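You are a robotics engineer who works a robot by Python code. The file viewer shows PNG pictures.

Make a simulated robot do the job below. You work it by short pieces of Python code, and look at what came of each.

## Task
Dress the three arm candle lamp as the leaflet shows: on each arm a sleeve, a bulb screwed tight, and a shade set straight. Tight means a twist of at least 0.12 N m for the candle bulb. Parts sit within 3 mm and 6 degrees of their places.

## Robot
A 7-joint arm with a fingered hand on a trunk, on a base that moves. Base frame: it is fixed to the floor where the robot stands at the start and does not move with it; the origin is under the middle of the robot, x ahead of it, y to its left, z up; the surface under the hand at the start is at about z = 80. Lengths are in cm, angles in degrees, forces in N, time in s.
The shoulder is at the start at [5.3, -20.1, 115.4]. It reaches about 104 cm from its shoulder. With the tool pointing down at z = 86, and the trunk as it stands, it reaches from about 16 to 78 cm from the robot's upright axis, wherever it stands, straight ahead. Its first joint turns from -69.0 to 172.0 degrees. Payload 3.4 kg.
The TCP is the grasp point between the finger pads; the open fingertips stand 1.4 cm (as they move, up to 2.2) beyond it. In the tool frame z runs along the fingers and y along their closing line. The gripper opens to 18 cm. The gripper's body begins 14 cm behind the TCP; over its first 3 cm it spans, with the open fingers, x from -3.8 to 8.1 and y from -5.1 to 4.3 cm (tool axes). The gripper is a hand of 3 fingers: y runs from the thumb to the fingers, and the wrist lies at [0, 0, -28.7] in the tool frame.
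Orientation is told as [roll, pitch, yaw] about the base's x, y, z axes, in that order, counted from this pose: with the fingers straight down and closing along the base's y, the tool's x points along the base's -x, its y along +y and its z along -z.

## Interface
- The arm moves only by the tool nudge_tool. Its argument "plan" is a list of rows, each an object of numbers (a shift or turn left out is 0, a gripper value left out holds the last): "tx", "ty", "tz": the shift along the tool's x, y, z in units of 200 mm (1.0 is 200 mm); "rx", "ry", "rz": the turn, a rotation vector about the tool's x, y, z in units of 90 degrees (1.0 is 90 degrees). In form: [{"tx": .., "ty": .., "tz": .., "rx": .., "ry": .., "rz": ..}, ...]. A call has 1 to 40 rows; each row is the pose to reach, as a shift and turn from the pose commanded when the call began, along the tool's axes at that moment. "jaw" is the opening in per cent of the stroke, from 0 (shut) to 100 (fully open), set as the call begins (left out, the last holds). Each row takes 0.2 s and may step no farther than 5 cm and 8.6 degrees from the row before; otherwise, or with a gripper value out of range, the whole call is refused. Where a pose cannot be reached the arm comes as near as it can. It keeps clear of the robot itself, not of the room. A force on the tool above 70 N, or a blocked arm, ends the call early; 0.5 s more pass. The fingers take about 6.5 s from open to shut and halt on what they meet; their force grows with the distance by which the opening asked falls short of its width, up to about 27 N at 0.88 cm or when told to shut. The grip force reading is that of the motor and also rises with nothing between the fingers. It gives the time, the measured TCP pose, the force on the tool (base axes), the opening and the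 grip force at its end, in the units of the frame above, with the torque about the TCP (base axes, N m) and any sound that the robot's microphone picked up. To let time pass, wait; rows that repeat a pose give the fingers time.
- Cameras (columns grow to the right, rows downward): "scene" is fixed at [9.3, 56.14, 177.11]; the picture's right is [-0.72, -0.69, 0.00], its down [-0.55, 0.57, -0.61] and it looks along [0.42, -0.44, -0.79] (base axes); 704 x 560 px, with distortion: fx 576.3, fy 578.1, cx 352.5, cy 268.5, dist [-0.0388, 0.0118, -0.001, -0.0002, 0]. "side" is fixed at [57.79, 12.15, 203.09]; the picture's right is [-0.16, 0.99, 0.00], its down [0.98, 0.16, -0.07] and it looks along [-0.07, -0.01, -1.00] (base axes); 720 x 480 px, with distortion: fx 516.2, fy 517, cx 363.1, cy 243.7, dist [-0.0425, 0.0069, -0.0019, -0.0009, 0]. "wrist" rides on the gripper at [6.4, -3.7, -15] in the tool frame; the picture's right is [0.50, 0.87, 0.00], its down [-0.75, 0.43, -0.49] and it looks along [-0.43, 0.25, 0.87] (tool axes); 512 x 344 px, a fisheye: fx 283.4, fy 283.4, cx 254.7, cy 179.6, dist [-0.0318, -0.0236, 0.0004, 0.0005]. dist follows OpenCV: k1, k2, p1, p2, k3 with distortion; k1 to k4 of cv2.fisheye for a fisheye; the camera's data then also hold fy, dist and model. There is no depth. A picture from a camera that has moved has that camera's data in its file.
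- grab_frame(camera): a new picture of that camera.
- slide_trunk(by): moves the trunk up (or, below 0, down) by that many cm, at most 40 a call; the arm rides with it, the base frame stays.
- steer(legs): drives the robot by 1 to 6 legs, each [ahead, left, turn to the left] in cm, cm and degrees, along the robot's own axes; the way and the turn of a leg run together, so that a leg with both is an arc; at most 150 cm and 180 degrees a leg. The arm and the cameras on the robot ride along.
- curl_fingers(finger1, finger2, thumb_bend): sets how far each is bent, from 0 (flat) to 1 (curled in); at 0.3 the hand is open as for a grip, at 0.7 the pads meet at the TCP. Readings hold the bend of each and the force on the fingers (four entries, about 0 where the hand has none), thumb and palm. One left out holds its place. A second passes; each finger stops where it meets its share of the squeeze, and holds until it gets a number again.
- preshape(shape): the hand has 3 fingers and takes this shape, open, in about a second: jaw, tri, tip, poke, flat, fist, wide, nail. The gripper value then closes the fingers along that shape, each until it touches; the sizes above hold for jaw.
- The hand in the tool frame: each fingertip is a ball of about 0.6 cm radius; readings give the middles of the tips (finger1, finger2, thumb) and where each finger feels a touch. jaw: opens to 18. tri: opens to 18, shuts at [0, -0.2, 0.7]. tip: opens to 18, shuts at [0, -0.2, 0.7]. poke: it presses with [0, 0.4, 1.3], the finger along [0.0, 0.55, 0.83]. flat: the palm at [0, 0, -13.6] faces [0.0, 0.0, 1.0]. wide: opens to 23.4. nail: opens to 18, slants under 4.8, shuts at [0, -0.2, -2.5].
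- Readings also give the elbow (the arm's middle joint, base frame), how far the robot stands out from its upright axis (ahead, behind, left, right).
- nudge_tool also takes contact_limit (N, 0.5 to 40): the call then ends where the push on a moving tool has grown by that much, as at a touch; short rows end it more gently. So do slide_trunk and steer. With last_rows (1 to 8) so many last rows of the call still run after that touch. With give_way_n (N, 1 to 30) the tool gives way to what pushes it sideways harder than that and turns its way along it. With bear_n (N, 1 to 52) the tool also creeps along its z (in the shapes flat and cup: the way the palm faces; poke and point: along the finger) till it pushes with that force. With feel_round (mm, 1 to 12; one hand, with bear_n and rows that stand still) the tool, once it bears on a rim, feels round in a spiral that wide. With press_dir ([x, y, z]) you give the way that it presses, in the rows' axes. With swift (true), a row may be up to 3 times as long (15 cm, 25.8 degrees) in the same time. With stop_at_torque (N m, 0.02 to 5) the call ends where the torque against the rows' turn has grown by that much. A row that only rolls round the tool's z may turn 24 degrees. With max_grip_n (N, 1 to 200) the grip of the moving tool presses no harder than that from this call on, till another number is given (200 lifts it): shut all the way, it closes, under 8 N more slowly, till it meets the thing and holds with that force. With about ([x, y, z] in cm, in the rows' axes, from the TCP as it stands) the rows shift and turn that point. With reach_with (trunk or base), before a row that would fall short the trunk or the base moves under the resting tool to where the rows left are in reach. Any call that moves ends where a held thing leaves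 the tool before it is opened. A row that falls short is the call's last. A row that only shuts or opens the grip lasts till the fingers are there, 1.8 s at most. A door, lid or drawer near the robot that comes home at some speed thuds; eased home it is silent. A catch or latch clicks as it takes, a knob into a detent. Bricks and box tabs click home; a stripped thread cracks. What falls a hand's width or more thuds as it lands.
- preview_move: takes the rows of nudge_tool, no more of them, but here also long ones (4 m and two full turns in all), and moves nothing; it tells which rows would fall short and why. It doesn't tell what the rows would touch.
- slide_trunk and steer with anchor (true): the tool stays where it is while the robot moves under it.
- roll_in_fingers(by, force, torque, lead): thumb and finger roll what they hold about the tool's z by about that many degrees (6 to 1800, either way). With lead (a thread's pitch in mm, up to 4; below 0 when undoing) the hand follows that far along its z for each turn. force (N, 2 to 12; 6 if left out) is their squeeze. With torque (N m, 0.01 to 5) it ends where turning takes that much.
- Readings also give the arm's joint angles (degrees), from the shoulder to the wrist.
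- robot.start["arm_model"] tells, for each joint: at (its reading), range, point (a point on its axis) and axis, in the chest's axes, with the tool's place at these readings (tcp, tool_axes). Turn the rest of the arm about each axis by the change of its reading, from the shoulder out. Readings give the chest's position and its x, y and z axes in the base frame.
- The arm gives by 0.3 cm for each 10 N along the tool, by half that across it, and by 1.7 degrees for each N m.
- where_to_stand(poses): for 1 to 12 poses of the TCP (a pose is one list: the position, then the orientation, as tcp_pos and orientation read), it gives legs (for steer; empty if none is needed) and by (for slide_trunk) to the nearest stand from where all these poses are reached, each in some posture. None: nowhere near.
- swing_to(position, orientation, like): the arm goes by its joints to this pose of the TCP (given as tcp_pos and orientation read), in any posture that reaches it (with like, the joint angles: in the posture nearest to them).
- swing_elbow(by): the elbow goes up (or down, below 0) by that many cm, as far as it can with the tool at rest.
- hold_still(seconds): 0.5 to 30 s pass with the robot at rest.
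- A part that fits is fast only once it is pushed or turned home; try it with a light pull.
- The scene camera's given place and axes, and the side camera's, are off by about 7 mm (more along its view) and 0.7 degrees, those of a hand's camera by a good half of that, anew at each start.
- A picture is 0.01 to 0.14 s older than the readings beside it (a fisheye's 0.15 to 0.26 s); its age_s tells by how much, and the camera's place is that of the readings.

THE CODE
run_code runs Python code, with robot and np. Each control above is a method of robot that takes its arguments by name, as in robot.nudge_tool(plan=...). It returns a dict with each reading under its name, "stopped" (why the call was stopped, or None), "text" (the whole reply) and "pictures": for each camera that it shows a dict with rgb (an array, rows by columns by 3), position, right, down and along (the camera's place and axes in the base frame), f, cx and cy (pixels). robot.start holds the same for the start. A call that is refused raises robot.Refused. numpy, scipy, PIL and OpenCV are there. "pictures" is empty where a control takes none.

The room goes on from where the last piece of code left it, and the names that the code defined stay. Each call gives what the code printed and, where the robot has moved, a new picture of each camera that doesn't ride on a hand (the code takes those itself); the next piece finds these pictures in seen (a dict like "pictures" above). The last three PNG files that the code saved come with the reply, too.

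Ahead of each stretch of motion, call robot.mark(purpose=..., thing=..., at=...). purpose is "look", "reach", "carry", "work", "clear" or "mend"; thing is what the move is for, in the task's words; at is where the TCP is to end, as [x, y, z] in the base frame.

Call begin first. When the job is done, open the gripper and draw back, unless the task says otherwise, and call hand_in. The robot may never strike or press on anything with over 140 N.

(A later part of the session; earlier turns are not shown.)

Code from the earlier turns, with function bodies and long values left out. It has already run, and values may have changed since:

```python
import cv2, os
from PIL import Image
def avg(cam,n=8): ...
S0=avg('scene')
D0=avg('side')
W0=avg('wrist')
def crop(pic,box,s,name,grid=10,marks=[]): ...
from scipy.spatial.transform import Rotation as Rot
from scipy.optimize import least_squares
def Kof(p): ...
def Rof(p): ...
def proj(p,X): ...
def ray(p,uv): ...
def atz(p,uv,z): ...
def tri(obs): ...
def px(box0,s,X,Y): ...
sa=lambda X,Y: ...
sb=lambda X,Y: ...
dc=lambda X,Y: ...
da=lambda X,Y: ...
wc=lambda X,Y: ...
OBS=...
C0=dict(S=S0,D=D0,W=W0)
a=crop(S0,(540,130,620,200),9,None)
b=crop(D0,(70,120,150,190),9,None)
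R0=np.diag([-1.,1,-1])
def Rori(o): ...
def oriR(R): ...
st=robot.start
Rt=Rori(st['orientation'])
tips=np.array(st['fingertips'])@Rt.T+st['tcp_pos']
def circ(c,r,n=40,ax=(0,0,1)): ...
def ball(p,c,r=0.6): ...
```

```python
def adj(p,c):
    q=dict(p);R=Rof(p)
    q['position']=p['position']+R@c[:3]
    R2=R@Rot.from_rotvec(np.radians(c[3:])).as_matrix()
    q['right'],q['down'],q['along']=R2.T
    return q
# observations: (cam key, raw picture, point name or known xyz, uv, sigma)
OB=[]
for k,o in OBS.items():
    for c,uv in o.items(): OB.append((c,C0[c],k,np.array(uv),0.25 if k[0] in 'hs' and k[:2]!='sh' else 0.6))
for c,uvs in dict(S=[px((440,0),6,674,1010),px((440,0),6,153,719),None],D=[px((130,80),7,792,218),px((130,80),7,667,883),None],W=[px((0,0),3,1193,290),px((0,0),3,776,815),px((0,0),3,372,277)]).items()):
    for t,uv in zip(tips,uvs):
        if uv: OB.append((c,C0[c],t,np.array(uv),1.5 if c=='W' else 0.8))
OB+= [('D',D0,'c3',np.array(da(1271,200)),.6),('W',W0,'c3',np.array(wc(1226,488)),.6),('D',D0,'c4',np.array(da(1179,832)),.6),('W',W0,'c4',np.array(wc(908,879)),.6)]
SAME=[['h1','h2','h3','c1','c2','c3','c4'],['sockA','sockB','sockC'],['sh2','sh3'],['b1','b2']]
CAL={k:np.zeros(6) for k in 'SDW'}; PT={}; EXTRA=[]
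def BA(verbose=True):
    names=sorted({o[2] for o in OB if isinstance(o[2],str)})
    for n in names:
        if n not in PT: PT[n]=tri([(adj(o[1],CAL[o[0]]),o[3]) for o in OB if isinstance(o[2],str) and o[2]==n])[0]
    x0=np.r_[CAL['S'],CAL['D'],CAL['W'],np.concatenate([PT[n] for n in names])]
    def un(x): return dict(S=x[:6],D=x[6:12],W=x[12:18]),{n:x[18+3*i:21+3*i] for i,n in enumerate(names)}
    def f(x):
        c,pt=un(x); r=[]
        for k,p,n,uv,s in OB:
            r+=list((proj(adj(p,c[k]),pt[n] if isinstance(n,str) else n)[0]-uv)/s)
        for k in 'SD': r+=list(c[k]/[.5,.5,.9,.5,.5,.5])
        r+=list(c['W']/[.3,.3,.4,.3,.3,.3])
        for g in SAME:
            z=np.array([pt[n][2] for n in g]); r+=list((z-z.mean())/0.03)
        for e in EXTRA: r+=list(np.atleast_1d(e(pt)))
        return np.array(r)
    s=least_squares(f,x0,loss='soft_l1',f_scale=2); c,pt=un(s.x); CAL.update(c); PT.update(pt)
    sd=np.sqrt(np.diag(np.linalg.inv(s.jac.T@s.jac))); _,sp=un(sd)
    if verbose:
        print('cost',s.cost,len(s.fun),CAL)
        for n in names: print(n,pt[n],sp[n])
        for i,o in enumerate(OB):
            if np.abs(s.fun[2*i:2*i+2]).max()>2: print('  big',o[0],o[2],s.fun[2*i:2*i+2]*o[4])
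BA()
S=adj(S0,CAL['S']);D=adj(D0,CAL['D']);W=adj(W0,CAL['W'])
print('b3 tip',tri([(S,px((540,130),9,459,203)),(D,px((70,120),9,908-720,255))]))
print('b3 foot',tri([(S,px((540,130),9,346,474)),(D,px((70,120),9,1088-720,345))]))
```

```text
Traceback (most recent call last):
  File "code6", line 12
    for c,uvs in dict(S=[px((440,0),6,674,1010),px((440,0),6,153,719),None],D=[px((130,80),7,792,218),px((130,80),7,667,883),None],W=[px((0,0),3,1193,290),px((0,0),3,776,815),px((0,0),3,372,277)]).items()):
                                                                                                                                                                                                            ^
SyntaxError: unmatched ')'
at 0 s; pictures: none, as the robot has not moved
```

```python
def adj(p,c):
    q=dict(p);R=Rof(p)
    q['position']=p['position']+R@c[:3]
    R2=R@Rot.from_rotvec(np.radians(c[3:])).as_matrix()
    q['right'],q['down'],q['along']=R2.T
    return q
OB=[]
for k,o in OBS.items():
    for c,uv in o.items(): OB.append((c,C0[c],k,np.array(uv),0.25 if k[0] in 'hs' and k[:2]!='sh' else 0.6))
FT=dict(S=[px((440,0),6,674,1010),px((440,0),6,153,719),None],D=[px((130,80),7,792,218),px((130,80),7,667,883),None],W=[px((0,0),3,1193,290),px((0,0),3,776,815),px((0,0),3,372,277)])
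for c,uvs in FT.items():
    for t,uv in zip(tips,uvs):
        if uv: OB.append((c,C0[c],t,np.array(uv),1.5 if c=='W' else 0.8))
OB+= [('D',D0,'c3',np.array(da(1271,200)),.6),('W',W0,'c3',np.array(wc(1226,488)),.6),('D',D0,'c4',np.array(da(1179,832)),.6),('W',W0,'c4',np.array(wc(908,879)),.6)]
SAME=[['h1','h2','h3','c1','c2','c3','c4'],['sockA','sockB','sockC'],['sh2','sh3'],['b1','b2']]
CAL={k:np.zeros(6) for k in 'SDW'}; PT={}; EXTRA=[]
def BA(verbose=True):
    names=sorted({o[2] for o in OB if isinstance(o[2],str)})
    for n in names:
        if n not in PT: PT[n]=tri([(adj(o[1],CAL[o[0]]),o[3]) for o in OB if isinstance(o[2],str) and o[2]==n])[0]
    x0=np.r_[CAL['S'],CAL['D'],CAL['W'],np.concatenate([PT[n] for n in names])]
    def un(x): return dict(S=x[:6],D=x[6:12],W=x[12:18]),{n:x[18+3*i:21+3*i] for i,n in enumerate(names)}
    def f(x):
        c,pt=un(x); r=[]
        for k,p,n,uv,s in OB:
            r+=list((proj(adj(p,c[k]),pt[n] if isinstance(n,str) else n)[0]-uv)/s)
        for k in 'SD': r+=list(c[k]/[.5,.5,.9,.5,.5,.5])
        r+=list(c['W']/[.3,.3,.4,.3,.3,.3])
        for g in SAME:
            z=np.array([pt[n][2] for n in g]); r+=list((z-z.mean())/0.03)
        for e in EXTRA: r+=list(np.atleast_1d(e(pt)))
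        return np.array(r)
    s=least_squares(f,x0,loss='soft_l1',f_scale=2); c,pt=un(s.x); CAL.update(c); PT.update(pt)
    sd=np.sqrt(np.diag(np.linalg.inv(s.jac.T@s.jac))); _,sp=un(sd)
    if verbose:
        print('cost',s.cost,len(s.fun),CAL)
        for n in names: print(n,pt[n],sp[n])
        for i,o in enumerate(OB):
            if np.abs(s.fun[2*i:2*i+2]).max()>2: print('  big',o[0],o[2],s.fun[2*i:2*i+2]*o[4])
BA()
S=adj(S0,CAL['S']);D=adj(D0,CAL['D']);W=adj(W0,CAL['W'])
print('b3 tip',tri([(S,px((540,130),9,459,203)),(D,px((70,120),9,908-720,255))]))
print('b3 foot',tri([(S,px((540,130),9,346,474)),(D,px((70,120),9,1088-720,345))]))
```

```text
cost 24.704789831898758 138 {'S': array([ 0.26,  0.12,  0.8 , -0.27, -0.11,  0.36]), 'D': array([-0.07, -0.28,  1.  , -0.46,  0.21, -0.19]), 'W': array([-0.51, -0.19, -0.14,  0.58,  0.43, -0.29])}
b1 [46.09 19.06 88.91] [0.19 0.22 0.26]
b2 [34.77 -0.8  88.92] [0.14 0.15 0.26]
c1 [ 65.97 -23.01  82.1 ] [0.23 0.18 0.28]
c2 [ 36.32 -23.35  82.1 ] [0.14 0.15 0.28]
c3 [35.76 16.23 82.1 ] [0.19 0.24 0.28]
c4 [65.5  16.79 82.1 ] [0.26 0.26 0.28]
h1 [ 42.68 -18.71  82.1 ] [0.12 0.13 0.28]
h2 [42.52 -6.31 82.09] [0.13 0.13 0.28]
h3 [42.33  6.09 82.09] [0.15 0.16 0.28]
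sh1 [ 50.14 -12.21  89.9 ] [0.14 0.13 0.27]
sh2 [ 51.67 -29.48  88.31] [0.15 0.17 0.3 ]
sh3 [ 71.41 -25.4   88.31] [0.25 0.19 0.29]
sl1 [54.67 25.66 87.1 ] [0.21 0.25 0.29]
sl2 [48.42  6.21 88.88] [0.14 0.15 0.24]
sockA [44.74 36.73 94.82] [0.2  0.29 0.26]
sockB [60.36 42.98 94.82] [0.26 0.34 0.27]
sockC [47.15 53.42 94.82] [0.25 0.39 0.27]
  big D b1 [-0.49 -1.45]
  big D b2 [ 0.2  -1.62]
b3 tip (array([ 38.73, -52.53,  89.15]), [array([-0.,  0.]), array([-0., -0.])])
b3 foot (array([ 38.77, -52.59,  79.69]), [array([-0.2,  0. ]), array([-0.1, -0.1])])
at 0 s; pictures: none, as the robot has not moved
```

```python
def rev(c,prof,n=40): return np.vstack([circ([c[0],c[1],c[2]+dz],r,n) for r,dz in prof])
print('cupA',tri([(S,sa(771,555)),(D,dc(602,242))]))
print('cupB',tri([(S,sa(239,343)),(D,dc(704,686))]))
print('cupC',tri([(S,sa(223,935)),(D,dc(1033,378))]))
print('finial',tri([(S,sa(338,428)),(D,dc(868,431))]), tri([(S,sa(346,458)),(D,dc(853,431))]))
for uv in [(103,403),(119,549),(72,407),(134,401),(88,553),(150,546)]: print(atz(D,da(*uv),81.8))
print('leaflet',tri([(S,(327,73.5)),(W,px((0,0),3,446,1003))]),tri([(S,(250,312)),(D,dc(185,769))]),tri([(S,(380,194)),(D,da(468,803))]))
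M=[rev(PT[k],[(0.95,0),(0.55,0),(0.95,-6.8),(2.4,-6.8)]) for k in ['sockA','sockB','sockC']]+[rev(PT[k],[(1.4,0),(1.02,0),(1.4,-6.8)]) for k in ['sl1','sl2']]
M+=[rev(PT[k],[(0.35,0),(1.75,-5),(0.5,-7.2),(0.5,-8.5)]) for k in ['b1','b2']]+[rev(PT[k],[(2.75,0),(2.8,-0.6),(4.7,-7.9)]) for k in ['sh1','sh2','sh3']]
M=np.vstack(M)
crop(S0,(160,320,370,440),7,'a.png',marks=proj(S,M))
crop(S0,(360,160,520,340),7,'b.png',marks=proj(S,M))
crop(W0,(220,80,420,260),7,'c.png',marks=proj(W,M))
```

```text
cupA (array([44.75, 36.79, 87.55]), [array([-0.1,  0. ]), array([-0.1, -0.1])])
cupB (array([60.38, 42.97, 87.66]), [array([-0.1,  0. ]), array([-0.1, -0.1])])
cupC (array([47.18, 53.42, 87.79]), [array([-0.2,  0. ]), array([-0.1, -0.1])])
finial (array([50.73, 44.26, 98.24]), [array([-0.7,  0. ]), array([-0.4, -0.4])]) (array([50.76, 44.33, 96.6 ]), [array([-0.2,  0. ]), array([-0.1, -0.1])])
[ 54.1  -36.38  81.8 ]
[ 60.71 -34.35  81.8 ]
[ 54.52 -37.8   81.8 ]
[ 53.76 -34.95  81.8 ]
[ 61.13 -35.76  81.8 ]
[ 60.33 -32.94  81.8 ]
leaflet (array([ 84.43, -15.28, 106.58]), [array([-0. , -0.4]), array([ 0.3, -0.3])]) (array([66.94, 25.2 , 80.89]), [array([-0.3,  0. ]), array([-0.2, -0.2])]) (array([ 69.66, -16.29,  81.02]), [array([-0.1,  0. ]), array([-0.1, -0.1])])
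at 0 s; pictures: a.png, b.png, c.png
```

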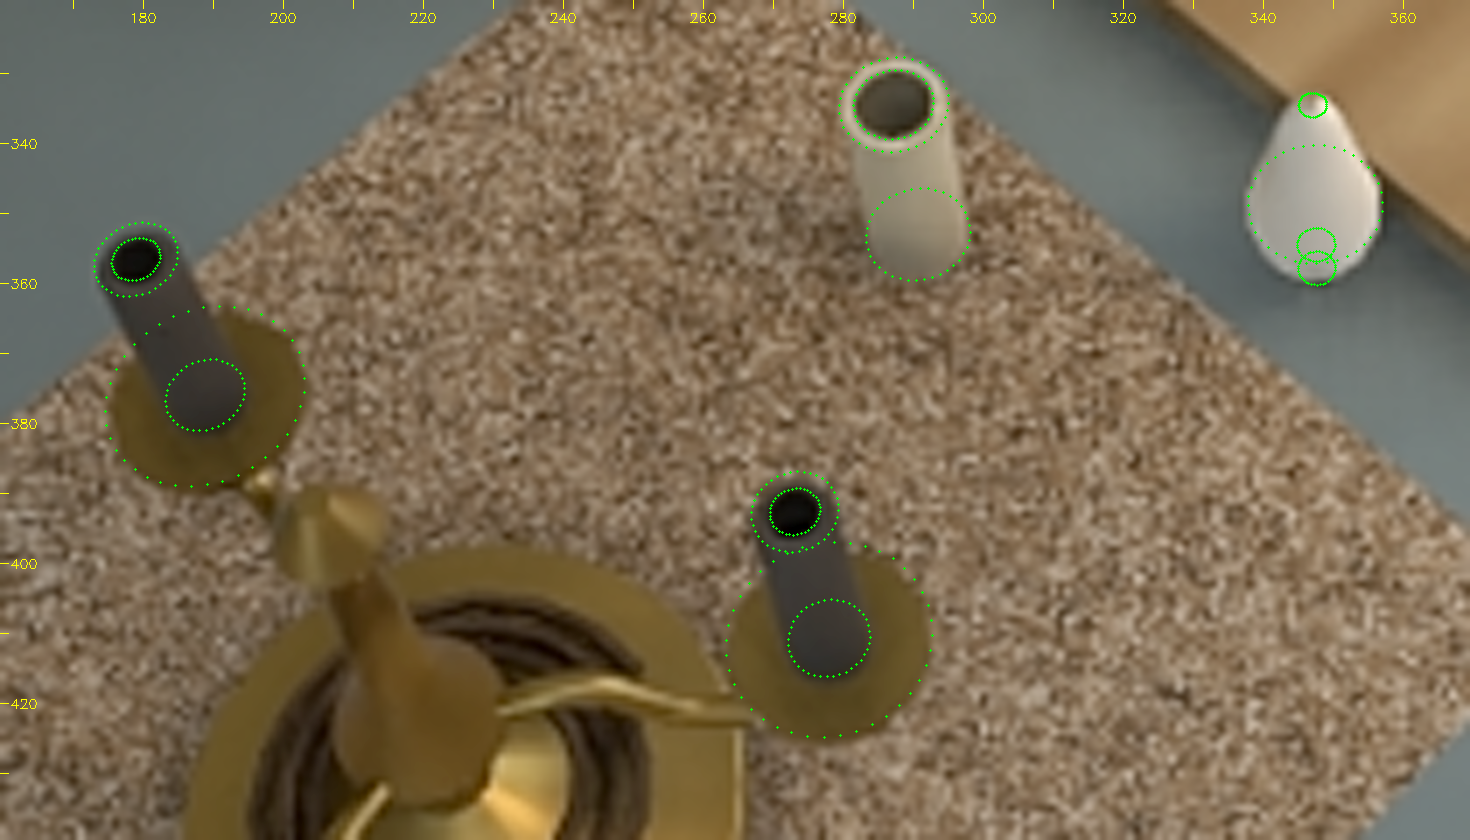

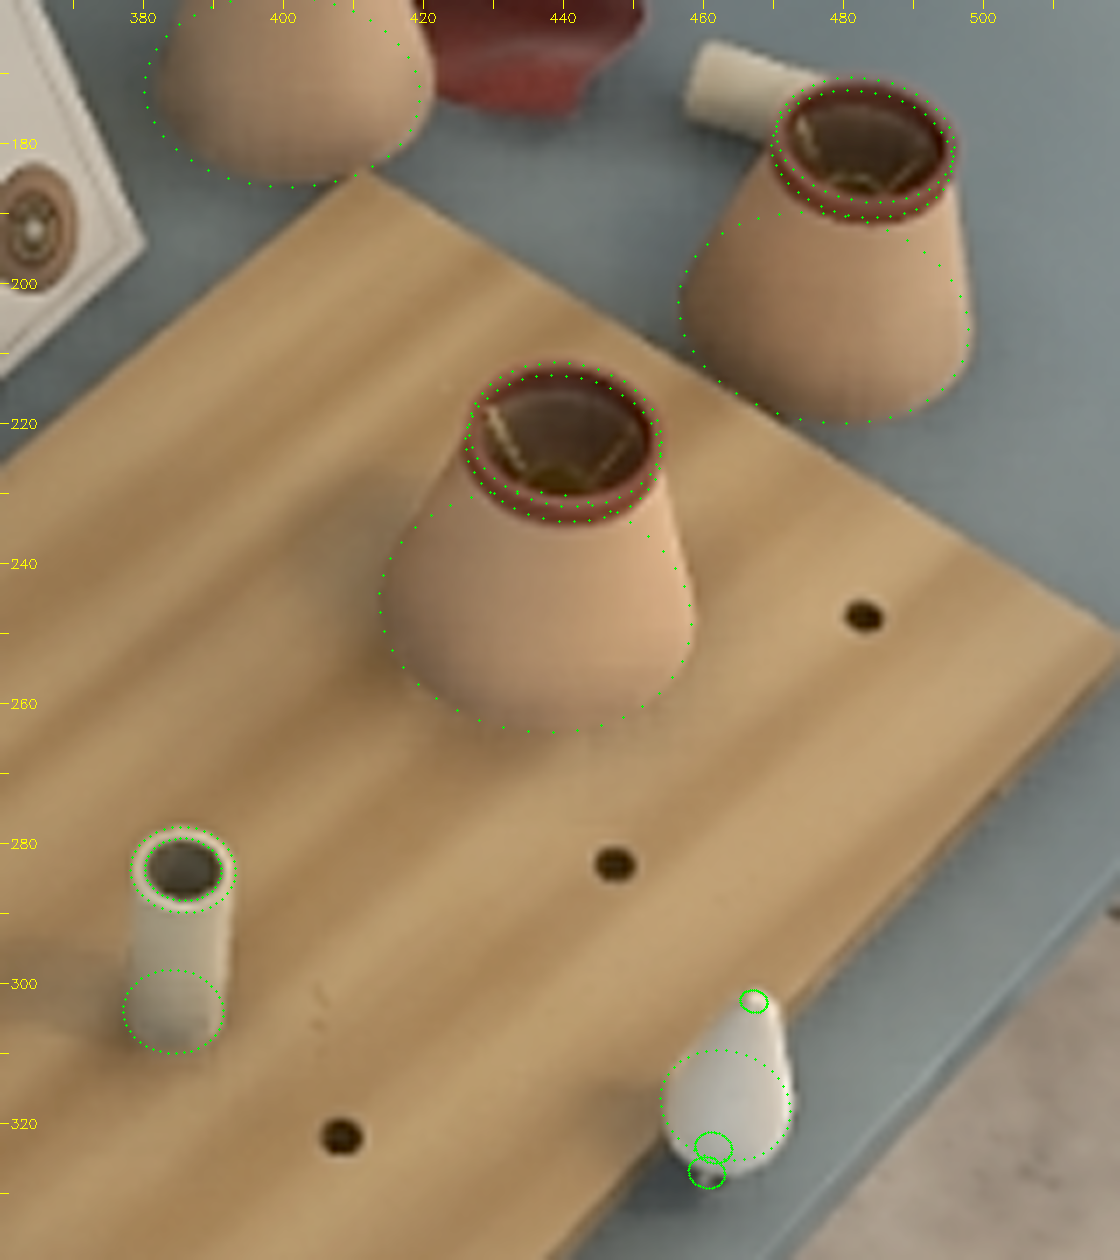

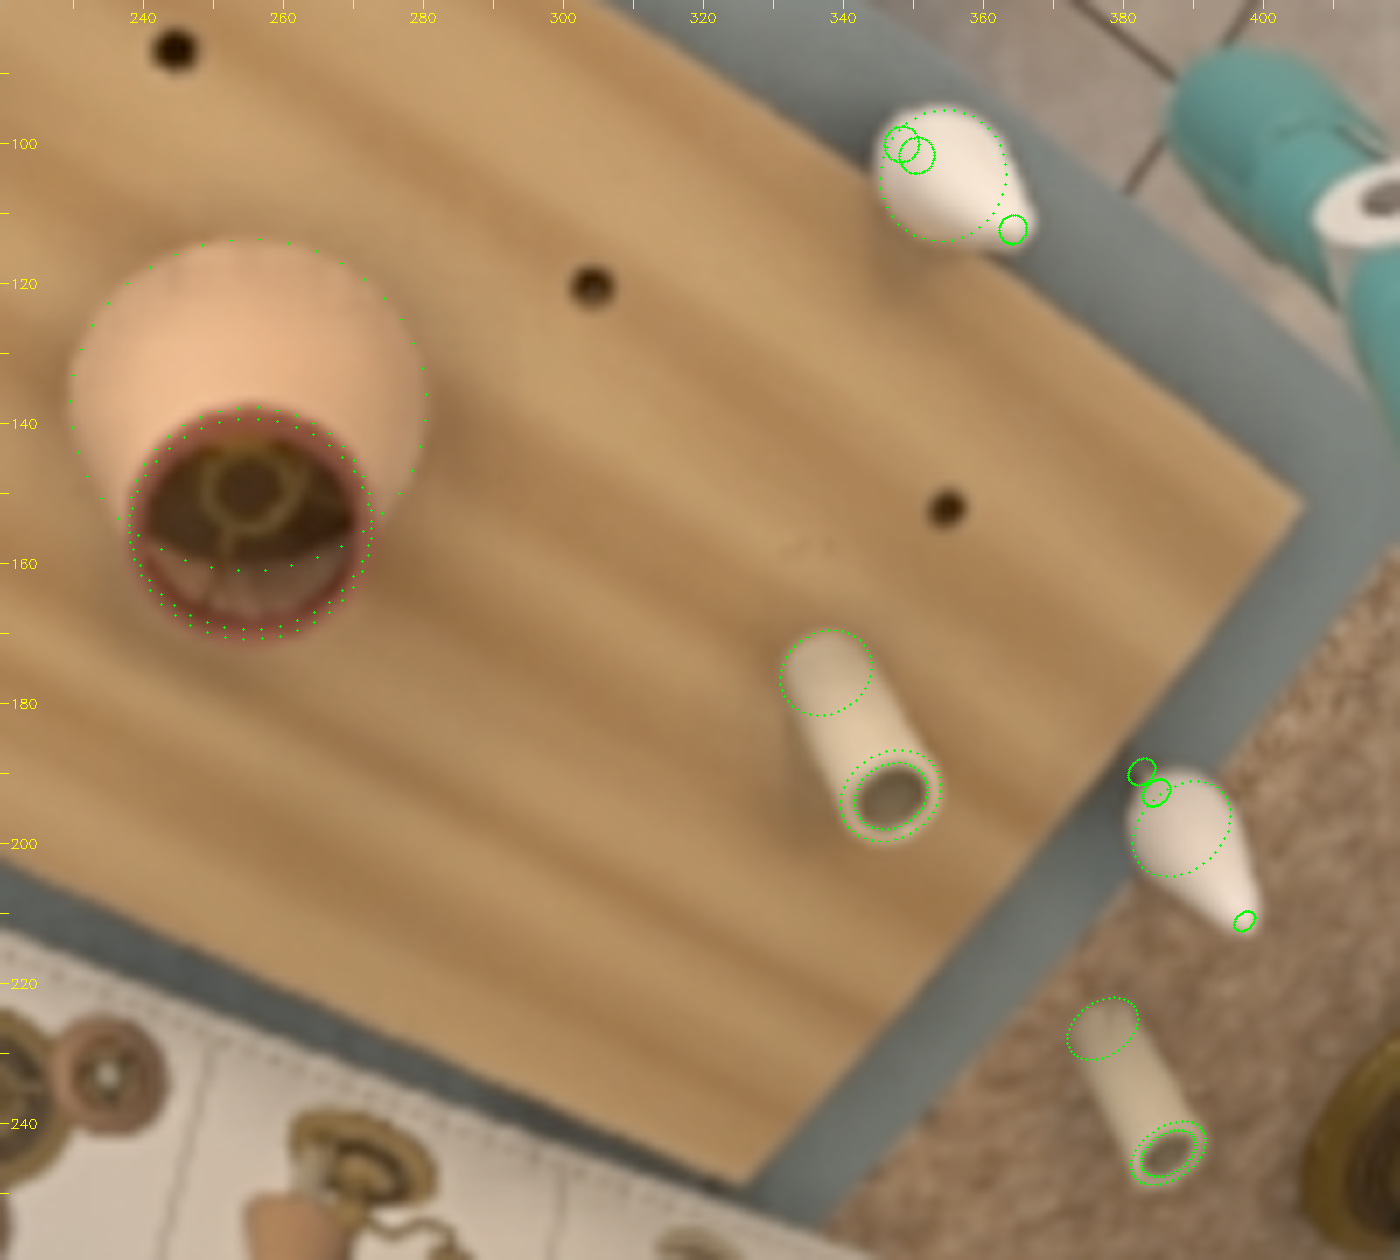

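```python
AM=robot.start['arm_model']; AX=np.array(AM['axis']);PO=np.array(AM['point']);Q0=np.array(AM['at']);RG=np.array(AM['range'])
def fk(q,cp,cax):
    R=np.eye(3);t=np.zeros(3);pts=[]
    for i in range(7):
        pts.append(R@PO[i]+t)
        Ri=Rot.from_rotvec(AX[i]/np.linalg.norm(AX[i])*np.radians(q[i]-Q0[i])).as_matrix()
        t=R@(PO[i]-Ri@PO[i])+t;R=R@Ri
    C=np.array(cax).T
    return C@(R@AM['tcp']+t)+cp, C@R@np.array(AM['tool_axes']).T, np.array(pts)@C.T+cp
def Rdown(yaw): return Rori([0,0,yaw])
def Rhor(a):
    z=np.array([np.cos(np.radians(a)),np.sin(np.radians(a)),0]);x=np.array([0,0,1.]);return np.c_[x,np.cross(z,x),z]
print(fk(st['joint angles'],np.array(st['chest position']),st['chest axes']))
poses=[[47.2,53.4,118,0,0,60],[60.4,43,118,0,0,60],[60.4,43,94,0,0,60],[47.2,53.4,94,0,0,60],[57.4,-35.4,82.4,0,0,-163],[38.7,-52.5,84.5,0,0,150],[71.4,-25.4,88,0,0,60],[44.7,36.7,92]+list(oriR(Rhor(60))),[44.7,36.7,100]+list(oriR(Rhor(60))),[34.8,-0.8,84.5,0,0,150]]
print(robot.where_to_stand(poses=[[float(a) for a in p] for p in poses])['text'])
for uv in [(305,150),(385,170),(300,160),(400,175)]: print(atz(D,uv,3))
print(atz(D,(623,209),80.3),atz(D,(300,160.5),80.3))
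```

```text
(array([ 40.54, -17.06, 116.25]), array([[-1., -0.,  0.],
       [-0.,  1., -0.],
       [-0., -0., -1.]]), array([[  5.31, -12.59, 115.41],
       [  5.31, -20.08, 115.41],
       [  6.68, -26.36, 125.01],
       [ 12.83, -39.8 , 147.76],
       [ 23.67, -35.19, 148.67],
       [ 40.49, -17.01, 144.97],
       [ 40.5 , -17.02, 139.47]]))
solution.py:74: UserWarning: Gimbal lock detected. Setting third angle to zero since it is not possible to uniquely determine all angles.
legs: [[15.0, 22.5, 0.0], [0.0, 0.0, 15.0]]
by: 20.0
[ 11.72 -17.76   3.  ]
[14.43 14.4   3.  ]
[ 15.94 -19.02   3.  ]
[15.42 20.49  3.  ]
[31.  71.6 80.3] [32.18 -6.94 80.3 ]
at 0 s; pictures: scene, side
```

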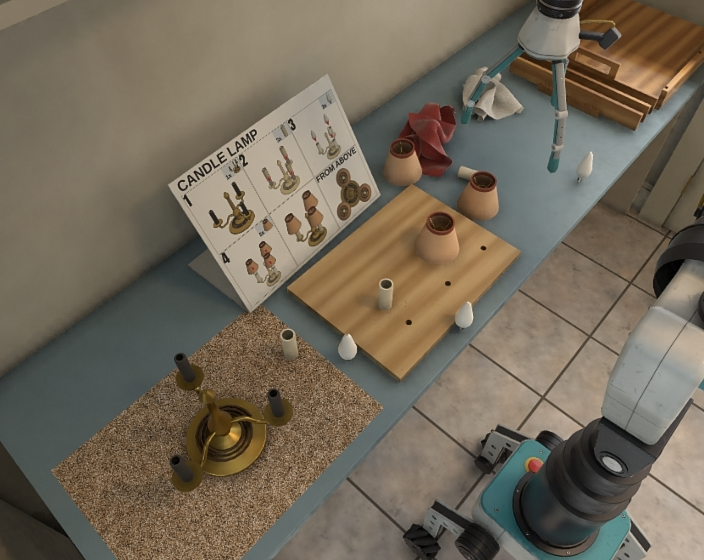

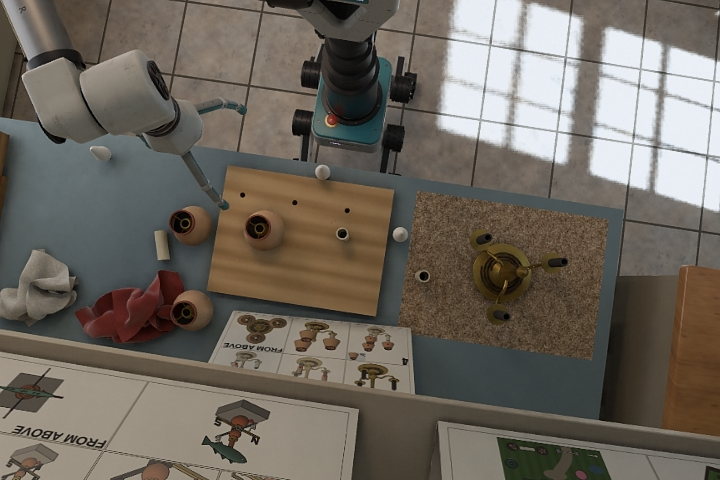

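```python
import warnings; warnings.filterwarnings('ignore')
def ik(p,R,cp,cax,q0=None,w=0.02):
    mid=RG.mean(1);half=(RG[:,1]-RG[:,0])/2
    def f(q):
        a,b,_=fk(q,cp,cax)
        return np.r_[a-p,30*Rot.from_matrix(b@R.T).as_rotvec(),0.3*((q-mid)/half)**3]
    q0=np.clip(q0 if q0 is not None else [60,90,0,60,0,70,0],RG[:,0]+1,RG[:,1]-1)
    s=least_squares(f,q0,bounds=(RG[:,0],RG[:,1]),max_nfev=80)
    return s.x,np.linalg.norm(s.fun[:6])
for (bx,by,h,dz) in [(3,27,10,15),(5,24,15,15)]:
    Rz=Rot.from_euler('z',h,degrees=True).as_matrix()
    cp=Rz@[2,-0.45,115.57+dz]+[bx,by,0]; cax=(Rz@np.array(st['chest axes']).T).T
    print(bx,by,h,dz)
    for p in [[47.2,53.4,113,0,0,120],[60.4,43,113,0,0,120]]+poses[2:]:
        q,e=ik(np.array(p[:3]),Rori(p[3:]),cp,cax)
        print(np.round(p),np.round(q),round(e,2),'elbow',fk(q,cp,cax)[2][3].round())
```

```text
3 27 10 15
[ 47.  53. 113.   0.   0. 120.] [ 116.   -1. -101.   73.  -68.   86.   51.] 0.0 elbow [ 45.  18. 143.]
[ 60.  43. 113.   0.   0. 120.] [ 114.   11. -103.   66.  -70.   89.   32.] 0.0 elbow [ 47.  10. 141.]
[60. 43. 94.  0.  0. 60.] [  95.   12. -100.   67.  -88.   80.   95.] 0.0 elbow [ 49.  10. 129.]
[47. 53. 94.  0.  0. 60.] [  95.   -1. -100.   74.  -88.   80.  115.] 0.0 elbow [ 47.  18. 129.]
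[  57.  -35.   82.    0.    0. -163.] [  53.   78.  -68.   51.  -83.   68. -127.] 0.0 elbow [ 25. -27. 124.]
[ 39. -52.  84.   0.   0. 150.] [  14.   96.  -70.   48.  -34.   54. -116.] 0.0 elbow [ 18. -30. 132.]
[ 71. -25.  88.   0.   0.  60.] [ 80.  59. -85.  33. -87.  78.  14.] 0.0 elbow [ 37. -19. 124.]
[ 45.  37.  92. 120.  90.   0.] [ -18.   15.  -11.  115.  -90.   34. -172.] 4.17 elbow [-1. -3. 95.]
[ 45.  37. 100. 120.  90.   0.] [ -20.   11.   -7.  121.  -90.   39. -172.] 0.67 elbow [-2. -1. 95.]
[ 35.  -1.  84.   0.   0. 150.] [  22.   89.  -47.  131. -112.   67.   -4.] 0.0 elbow [ 20. -29. 128.]
5 24 15 15
[ 47.  53. 113.   0.   0. 120.] [ 116.    0. -101.   74.  -68.   86.   56.] 0.0 elbow [ 48.  18. 143.]
[ 60.  43. 113.   0.   0. 120.] [ 115.   14. -103.   70.  -70.   88.   38.] 0.0 elbow [ 51.   9. 142.]
[60. 43. 94.  0.  0. 60.] [  95.   15. -100.   71.  -88.   80.  101.] 0.0 elbow [ 52.   9. 129.]
[47. 53. 94.  0.  0. 60.] [  95.    0. -100.   75.  -88.   80.  119.] 0.0 elbow [ 50.  18. 129.]
[  57.  -35.   82.    0.    0. -163.] [  18.   89.  -45.   64.  -74.   60. -122.] 0.0 elbow [ 26. -31. 128.]
[ 39. -52.  84.   0.   0. 150.] [  25.  105.  -95.   63.  -20.   43. -122.] 0.0 elbow [ 21. -32. 137.]
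[ 71. -25.  88.   0.   0.  60.] [ 74.  72. -81.  51. -88.  76.  24.] 0.0 elbow [ 37. -25. 125.]
[ 45.  37.  92. 120.  90.   0.] [ -21.   20.  -17.  118.  -90.   21. -172.] 4.29 elbow [  3. -10.  97.]
[ 45.  37. 100. 120.  90.   0.] [ -23.   16.  -12.  124.  -90.   26. -172.] 0.92 elbow [ 1. -8. 96.]
[ 35.  -1.  84.   0.   0. 150.] [  11.   93.  -41.  137. -117.   64.    7.] 0.01 elbow [ 26. -31. 130.]
at 0 s; pictures: none, as the robot has not moved
```

```python
robot.mark(purpose='reach',thing='sleeve',at=[54.7,25.7,86.0])
r=robot.steer(legs=[[7,25.5,10]])
print(r['text'])
r=robot.slide_trunk(by=8)
print(r['text'])
last=r
W1=avg('wrist');S1=avg('scene');D1=avg('side');r1=r
Rt=Rori(r['orientation']); tips1=np.array(r['fingertips'])@Rt.T+r['tcp_pos']
W=adj(W1,CAL['W'])
crop(W1,(0,0,512,344),3,'c.png',marks=[ball(W,t) for t in tips1]+[proj(W,np.array(list(PT.values())))])
```

```text
clock: 2.5
tcp_pos: [47.87, 15.85, 115.97]
orientation: [0.1, 0.2, 10.2]
wrist_force: [0.5, -0.6, 0.5]
moment: [-0.01, -0.03, -0.01]
finger_gap: 18.0
grasp_force: 0.1
shape: jaw
bend: [0.3, 0.3, 0.3]
finger forces: [0.0, 0.0, 0.0, 0.0, 0.0, 0.0]
fingertips: [[8.27, 4.71, 0.76], [-8.28, 4.86, 0.72], [-0.01, -9.63, 0.69]]
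joint angles: [-1.8, 147.1, 26.1, 108.0, -33.5, 81.2, 121.7]
elbow: [23.9, -10.93, 147.86]
trunk travel left (down, up): [-26.2, 28.1]
robot x, y, heading: [5.1, 25.83, 10.3]
stands out: [50.0, 28.7, 25.3, 48.7]
chest position: [8.33, 26.15, 115.56]
chest axes: [[0.9781, 0.175, -0.1124], [-0.1757, 0.9844, 0.0037], [0.1113, 0.0161, 0.9937]]
clock: 4.1
tcp_pos: [48.01, 15.73, 123.92]
orientation: [0.2, 0.3, 10.2]
wrist_force: [0.2, 0.5, -0.5]
moment: [0.01, 0.02, -0.01]
finger_gap: 18.0
grasp_force: 0.0
shape: jaw
bend: [0.3, 0.3, 0.3]
finger forces: [0.1, 0.1, 0.0, 0.0, 0.0, 0.0]
fingertips: [[8.27, 4.71, 0.76], [-8.28, 4.86, 0.72], [-0.01, -9.63, 0.69]]
joint angles: [-9.5, 147.1, 28.0, 104.7, -34.9, 81.8, 121.6]
elbow: [24.25, -11.1, 155.43]
trunk travel left (down, up): [-34.2, 20.1]
robot x, y, heading: [4.72, 25.87, 10.2]
stands out: [50.1, 28.7, 25.3, 48.8]
chest position: [6.25, 25.49, 123.53]
chest axes: [[0.9835, 0.1757, -0.0433], [-0.1757, 0.9844, 0.004], [0.0434, 0.0036, 0.9991]]
at 4 s; pictures: scene, side, c.png
```

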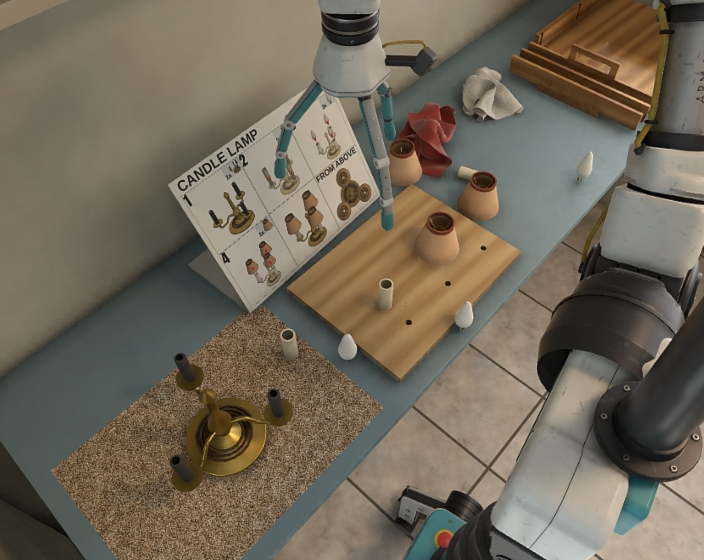

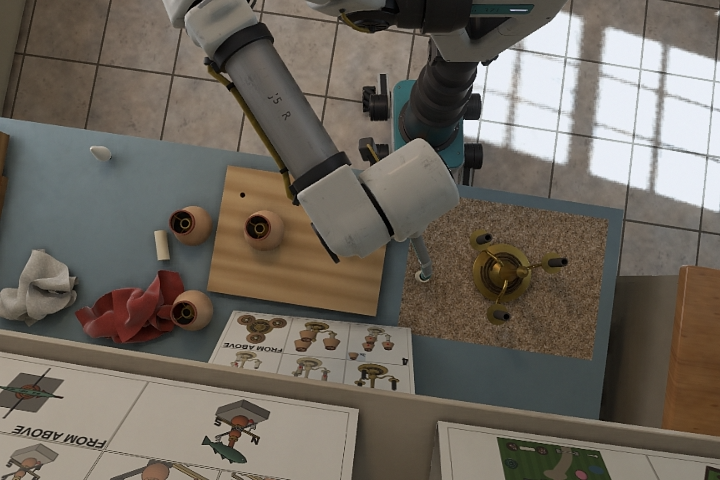

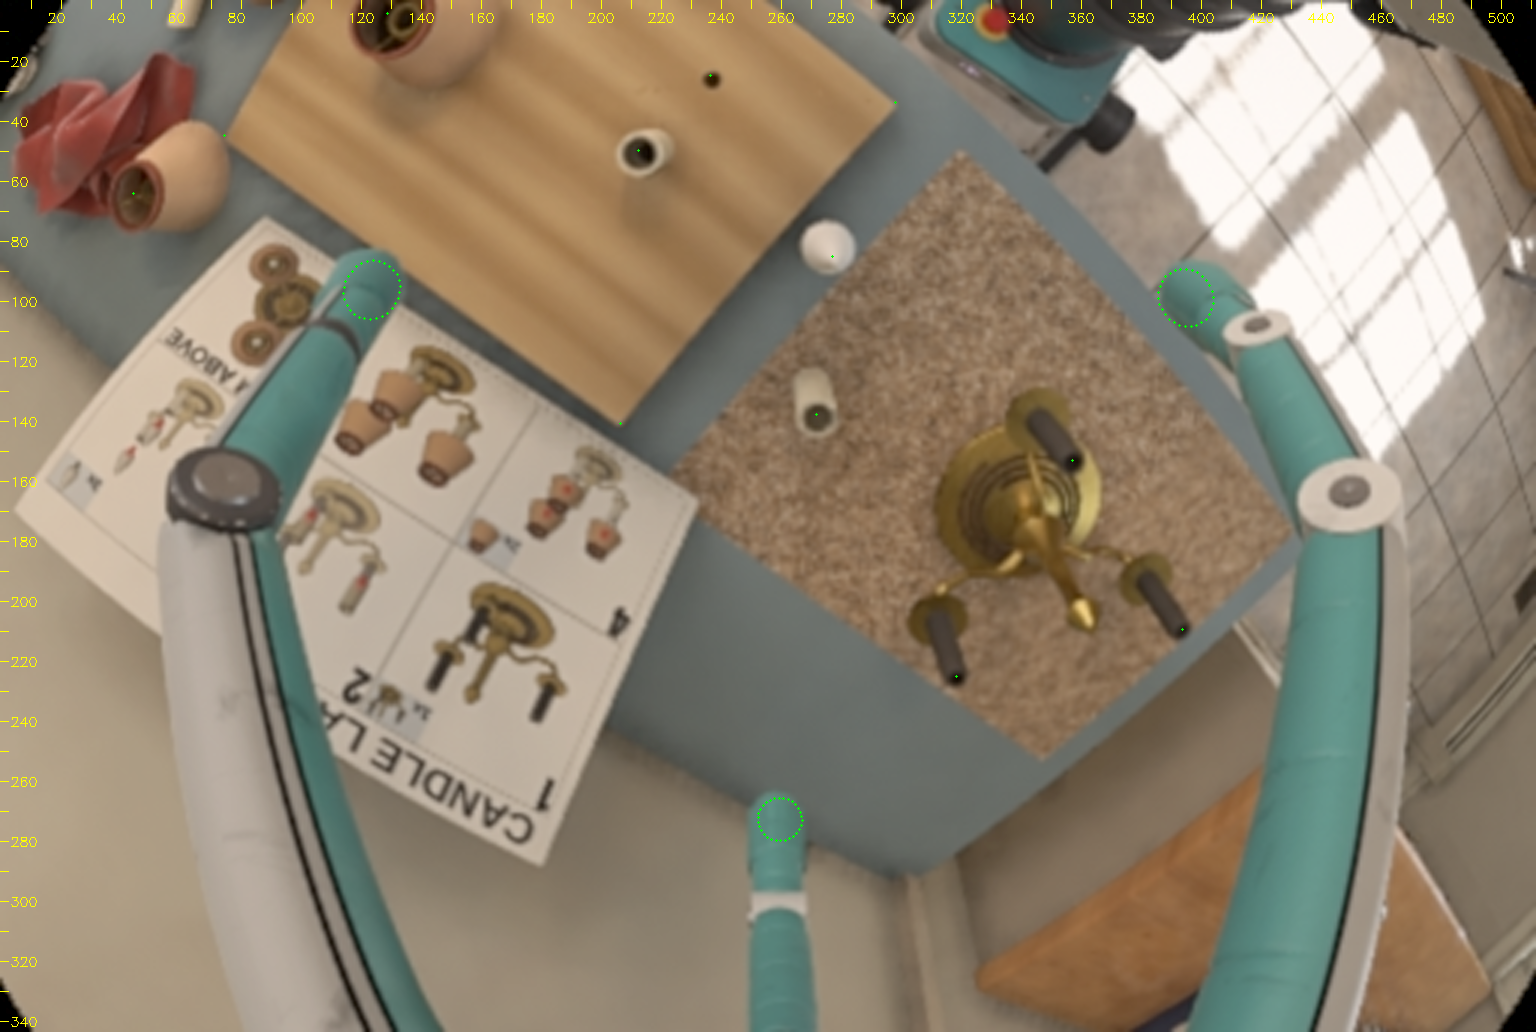

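```python
from scipy.ndimage import gaussian_filter1d
from scipy.spatial.transform import Slerp
LOG=[]
def cur(): return np.array(last['tcp_pos'],float),Rori(last['orientation'])
def row(p0,Ra,p,R):
    t=Ra.T@(np.array(p)-p0)/20; rv=Rot.from_matrix(Ra.T@R).as_rotvec(degrees=True)/90
    return dict(tx=float(t[0]),ty=float(t[1]),tz=float(t[2]),rx=float(rv[0]),ry=float(rv[1]),rz=float(rv[2]))
def path(wps,v=4.0,w=7.8,blend=1.0,start=None,nmin=1):
    p0,Ra=start or cur(); Ps=[p0];Rs=[Ra]
    for p,R in wps: Ps.append(np.array(p,float));Rs.append(Rs[-1] if R is None else R)
    T=[0]
    for i in range(1,len(Ps)):
        T.append(T[-1]+max(np.linalg.norm(Ps[i]-Ps[i-1])/v,np.degrees(Rot.from_matrix(Rs[i-1].T@Rs[i]).magnitude())/w,1e-3))
    T=np.array(T);Ps=np.array(Ps);sl=Slerp(T,Rot.from_matrix(Rs))
    dt=0.02; pad=int(blend/dt); t=np.clip(np.arange(-2*pad,int(np.ceil(T[-1]/dt))+2*pad+1)*dt,0,T[-1])
    X=np.c_[[np.interp(t,T,Ps[:,k]) for k in range(3)]].T; Q=sl(t).as_quat()
    for i in range(1,len(Q)):
        if Q[i]@Q[i-1]<0:Q[i]*=-1
    A=np.c_[X,Q]; k=np.ones(2*pad+1)/(2*pad+1); A=np.array([np.convolve(A[:,j],k,'valid') for j in range(7)]).T
    n=max(nmin,int(np.ceil((len(A)-1)*dt-0.05))); idx=np.linspace(0,len(A)-1,n+1).round().astype(int)[1:]
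    out=[(A[i,:3],Rot.from_quat(A[i,3:]).as_matrix()) for i in idx]
    return [row(p0,Ra,p,R) for p,R in out],out
def brief(r):
    skip=('trunk travel','robot x','stands out','chest','shape','bend')
    print(' | '.join(l for l in r['text'].split('\n') if not l.startswith(skip)))
def nud(plan,**k):
    global last
    last=robot.nudge_tool(plan=plan,**k); LOG.append(last); brief(last); return last
def go(wps,v=4.0,w=7.8,blend=1.0,nmin=1,**k): return nud(path(wps,v,w,blend,nmin=nmin)[0],**k)
def prev(wps,**k):
    pl=path(wps,**k)[0]; r=robot.preview_move(plan=pl); print(len(pl),r['text']); return r
def rel(d,n=1,hold=0,**k):
    p,R=cur(); pl=[row(p,R,p+np.array(d)*(i+1)/n,R) for i in range(n)]
    return nud(pl+[pl[-1]]*hold,**k)
def tipsW(r=None):
    r=r or last; return np.array(r['fingertips'])@Rori(r['orientation']).T+r['tcp_pos']
wp=[([54.7,25.7,98],Rdown(45)),([54.7,25.7,91],Rdown(45))]
pr=prev(wp); print(pr.keys())
```

```text
11 every row is in reach
fingertips at the last pose, as now bent (base frame): [[45.4, 23.3, 90.5], [57.1, 35.0, 90.5], [61.4, 19.0, 90.5]]
dict_keys(['stopped', 'text', 'every row is in reach', 'fingertips at the last pose, as now bent (base frame)', 'pictures'])
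at 4 s; pictures: scene, side
```

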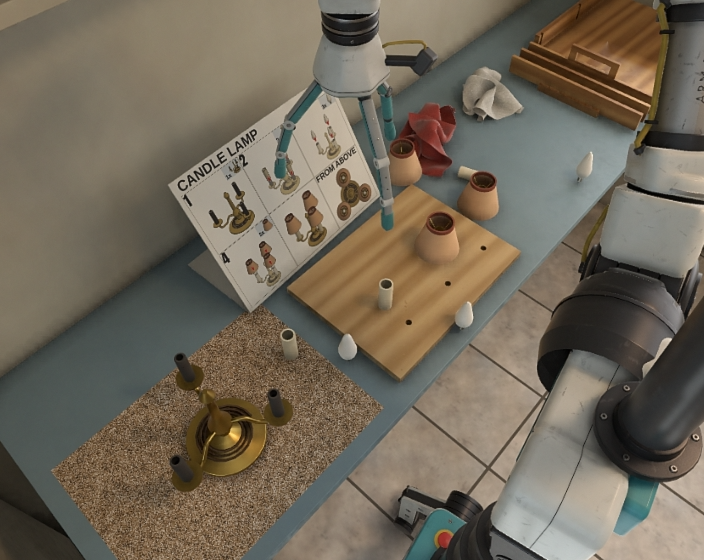

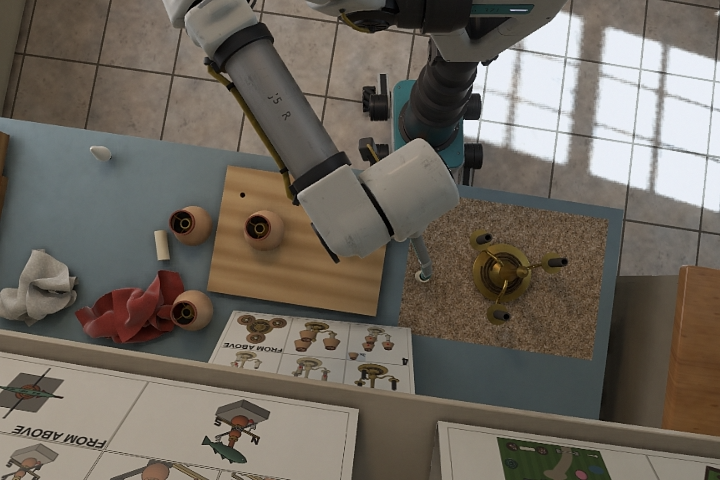

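```python
r=go([([54.7,25.7,100],Rdown(45)),([54.7,25.7,92],Rdown(45))],v=2.0,jaw=30)
def snap(n=5):
    w=avg('wrist',n);s=avg('scene',n);d=avg('side',n); SN.append(dict(W=w,S=s,D=d,r=last)); return SN[-1]
SN=[dict(W=W0,S=S0,D=D0,r=robot.start),dict(W=W1,S=S1,D=D1,r=r1)]
sn=snap()
W=adj(sn['W'],CAL['W'])
crop(sn['W'],(0,0,512,344),3,'c.png',marks=[ball(W,t) for t in tipsW()]+[proj(W,np.array(list(PT.values()))),proj(W,rev(PT['sl1'],[(1.4,0),(1.02,0),(1.4,-6.8)]))])
```

```text
clock: 9.3 | tcp_pos: [54.59, 25.68, 92.14] | orientation: [-0.3, -0.1, 44.8] | wrist_force: [0.7, 0.1, -0.2] | moment: [-0.05, -0.01, 0.01] | finger_gap: 5.37 | grasp_force: 0.1 | finger forces: [0.1, 0.1, 0.1, 0.1, 0.0, 0.0] | fingertips: [[2.87, 1.67, 0.75], [-2.82, 1.72, 0.72], [-0.02, -3.31, 0.7]] | joint angles: [-66.1, 147.0, 57.4, 101.5, -75.8, 67.3, 115.8] | elbow: [46.1, -6.38, 134.35] | joints allow a turn about the tool's z of: [50.0, -280.0]
at 9 s; pictures: scene, side, c.png
```

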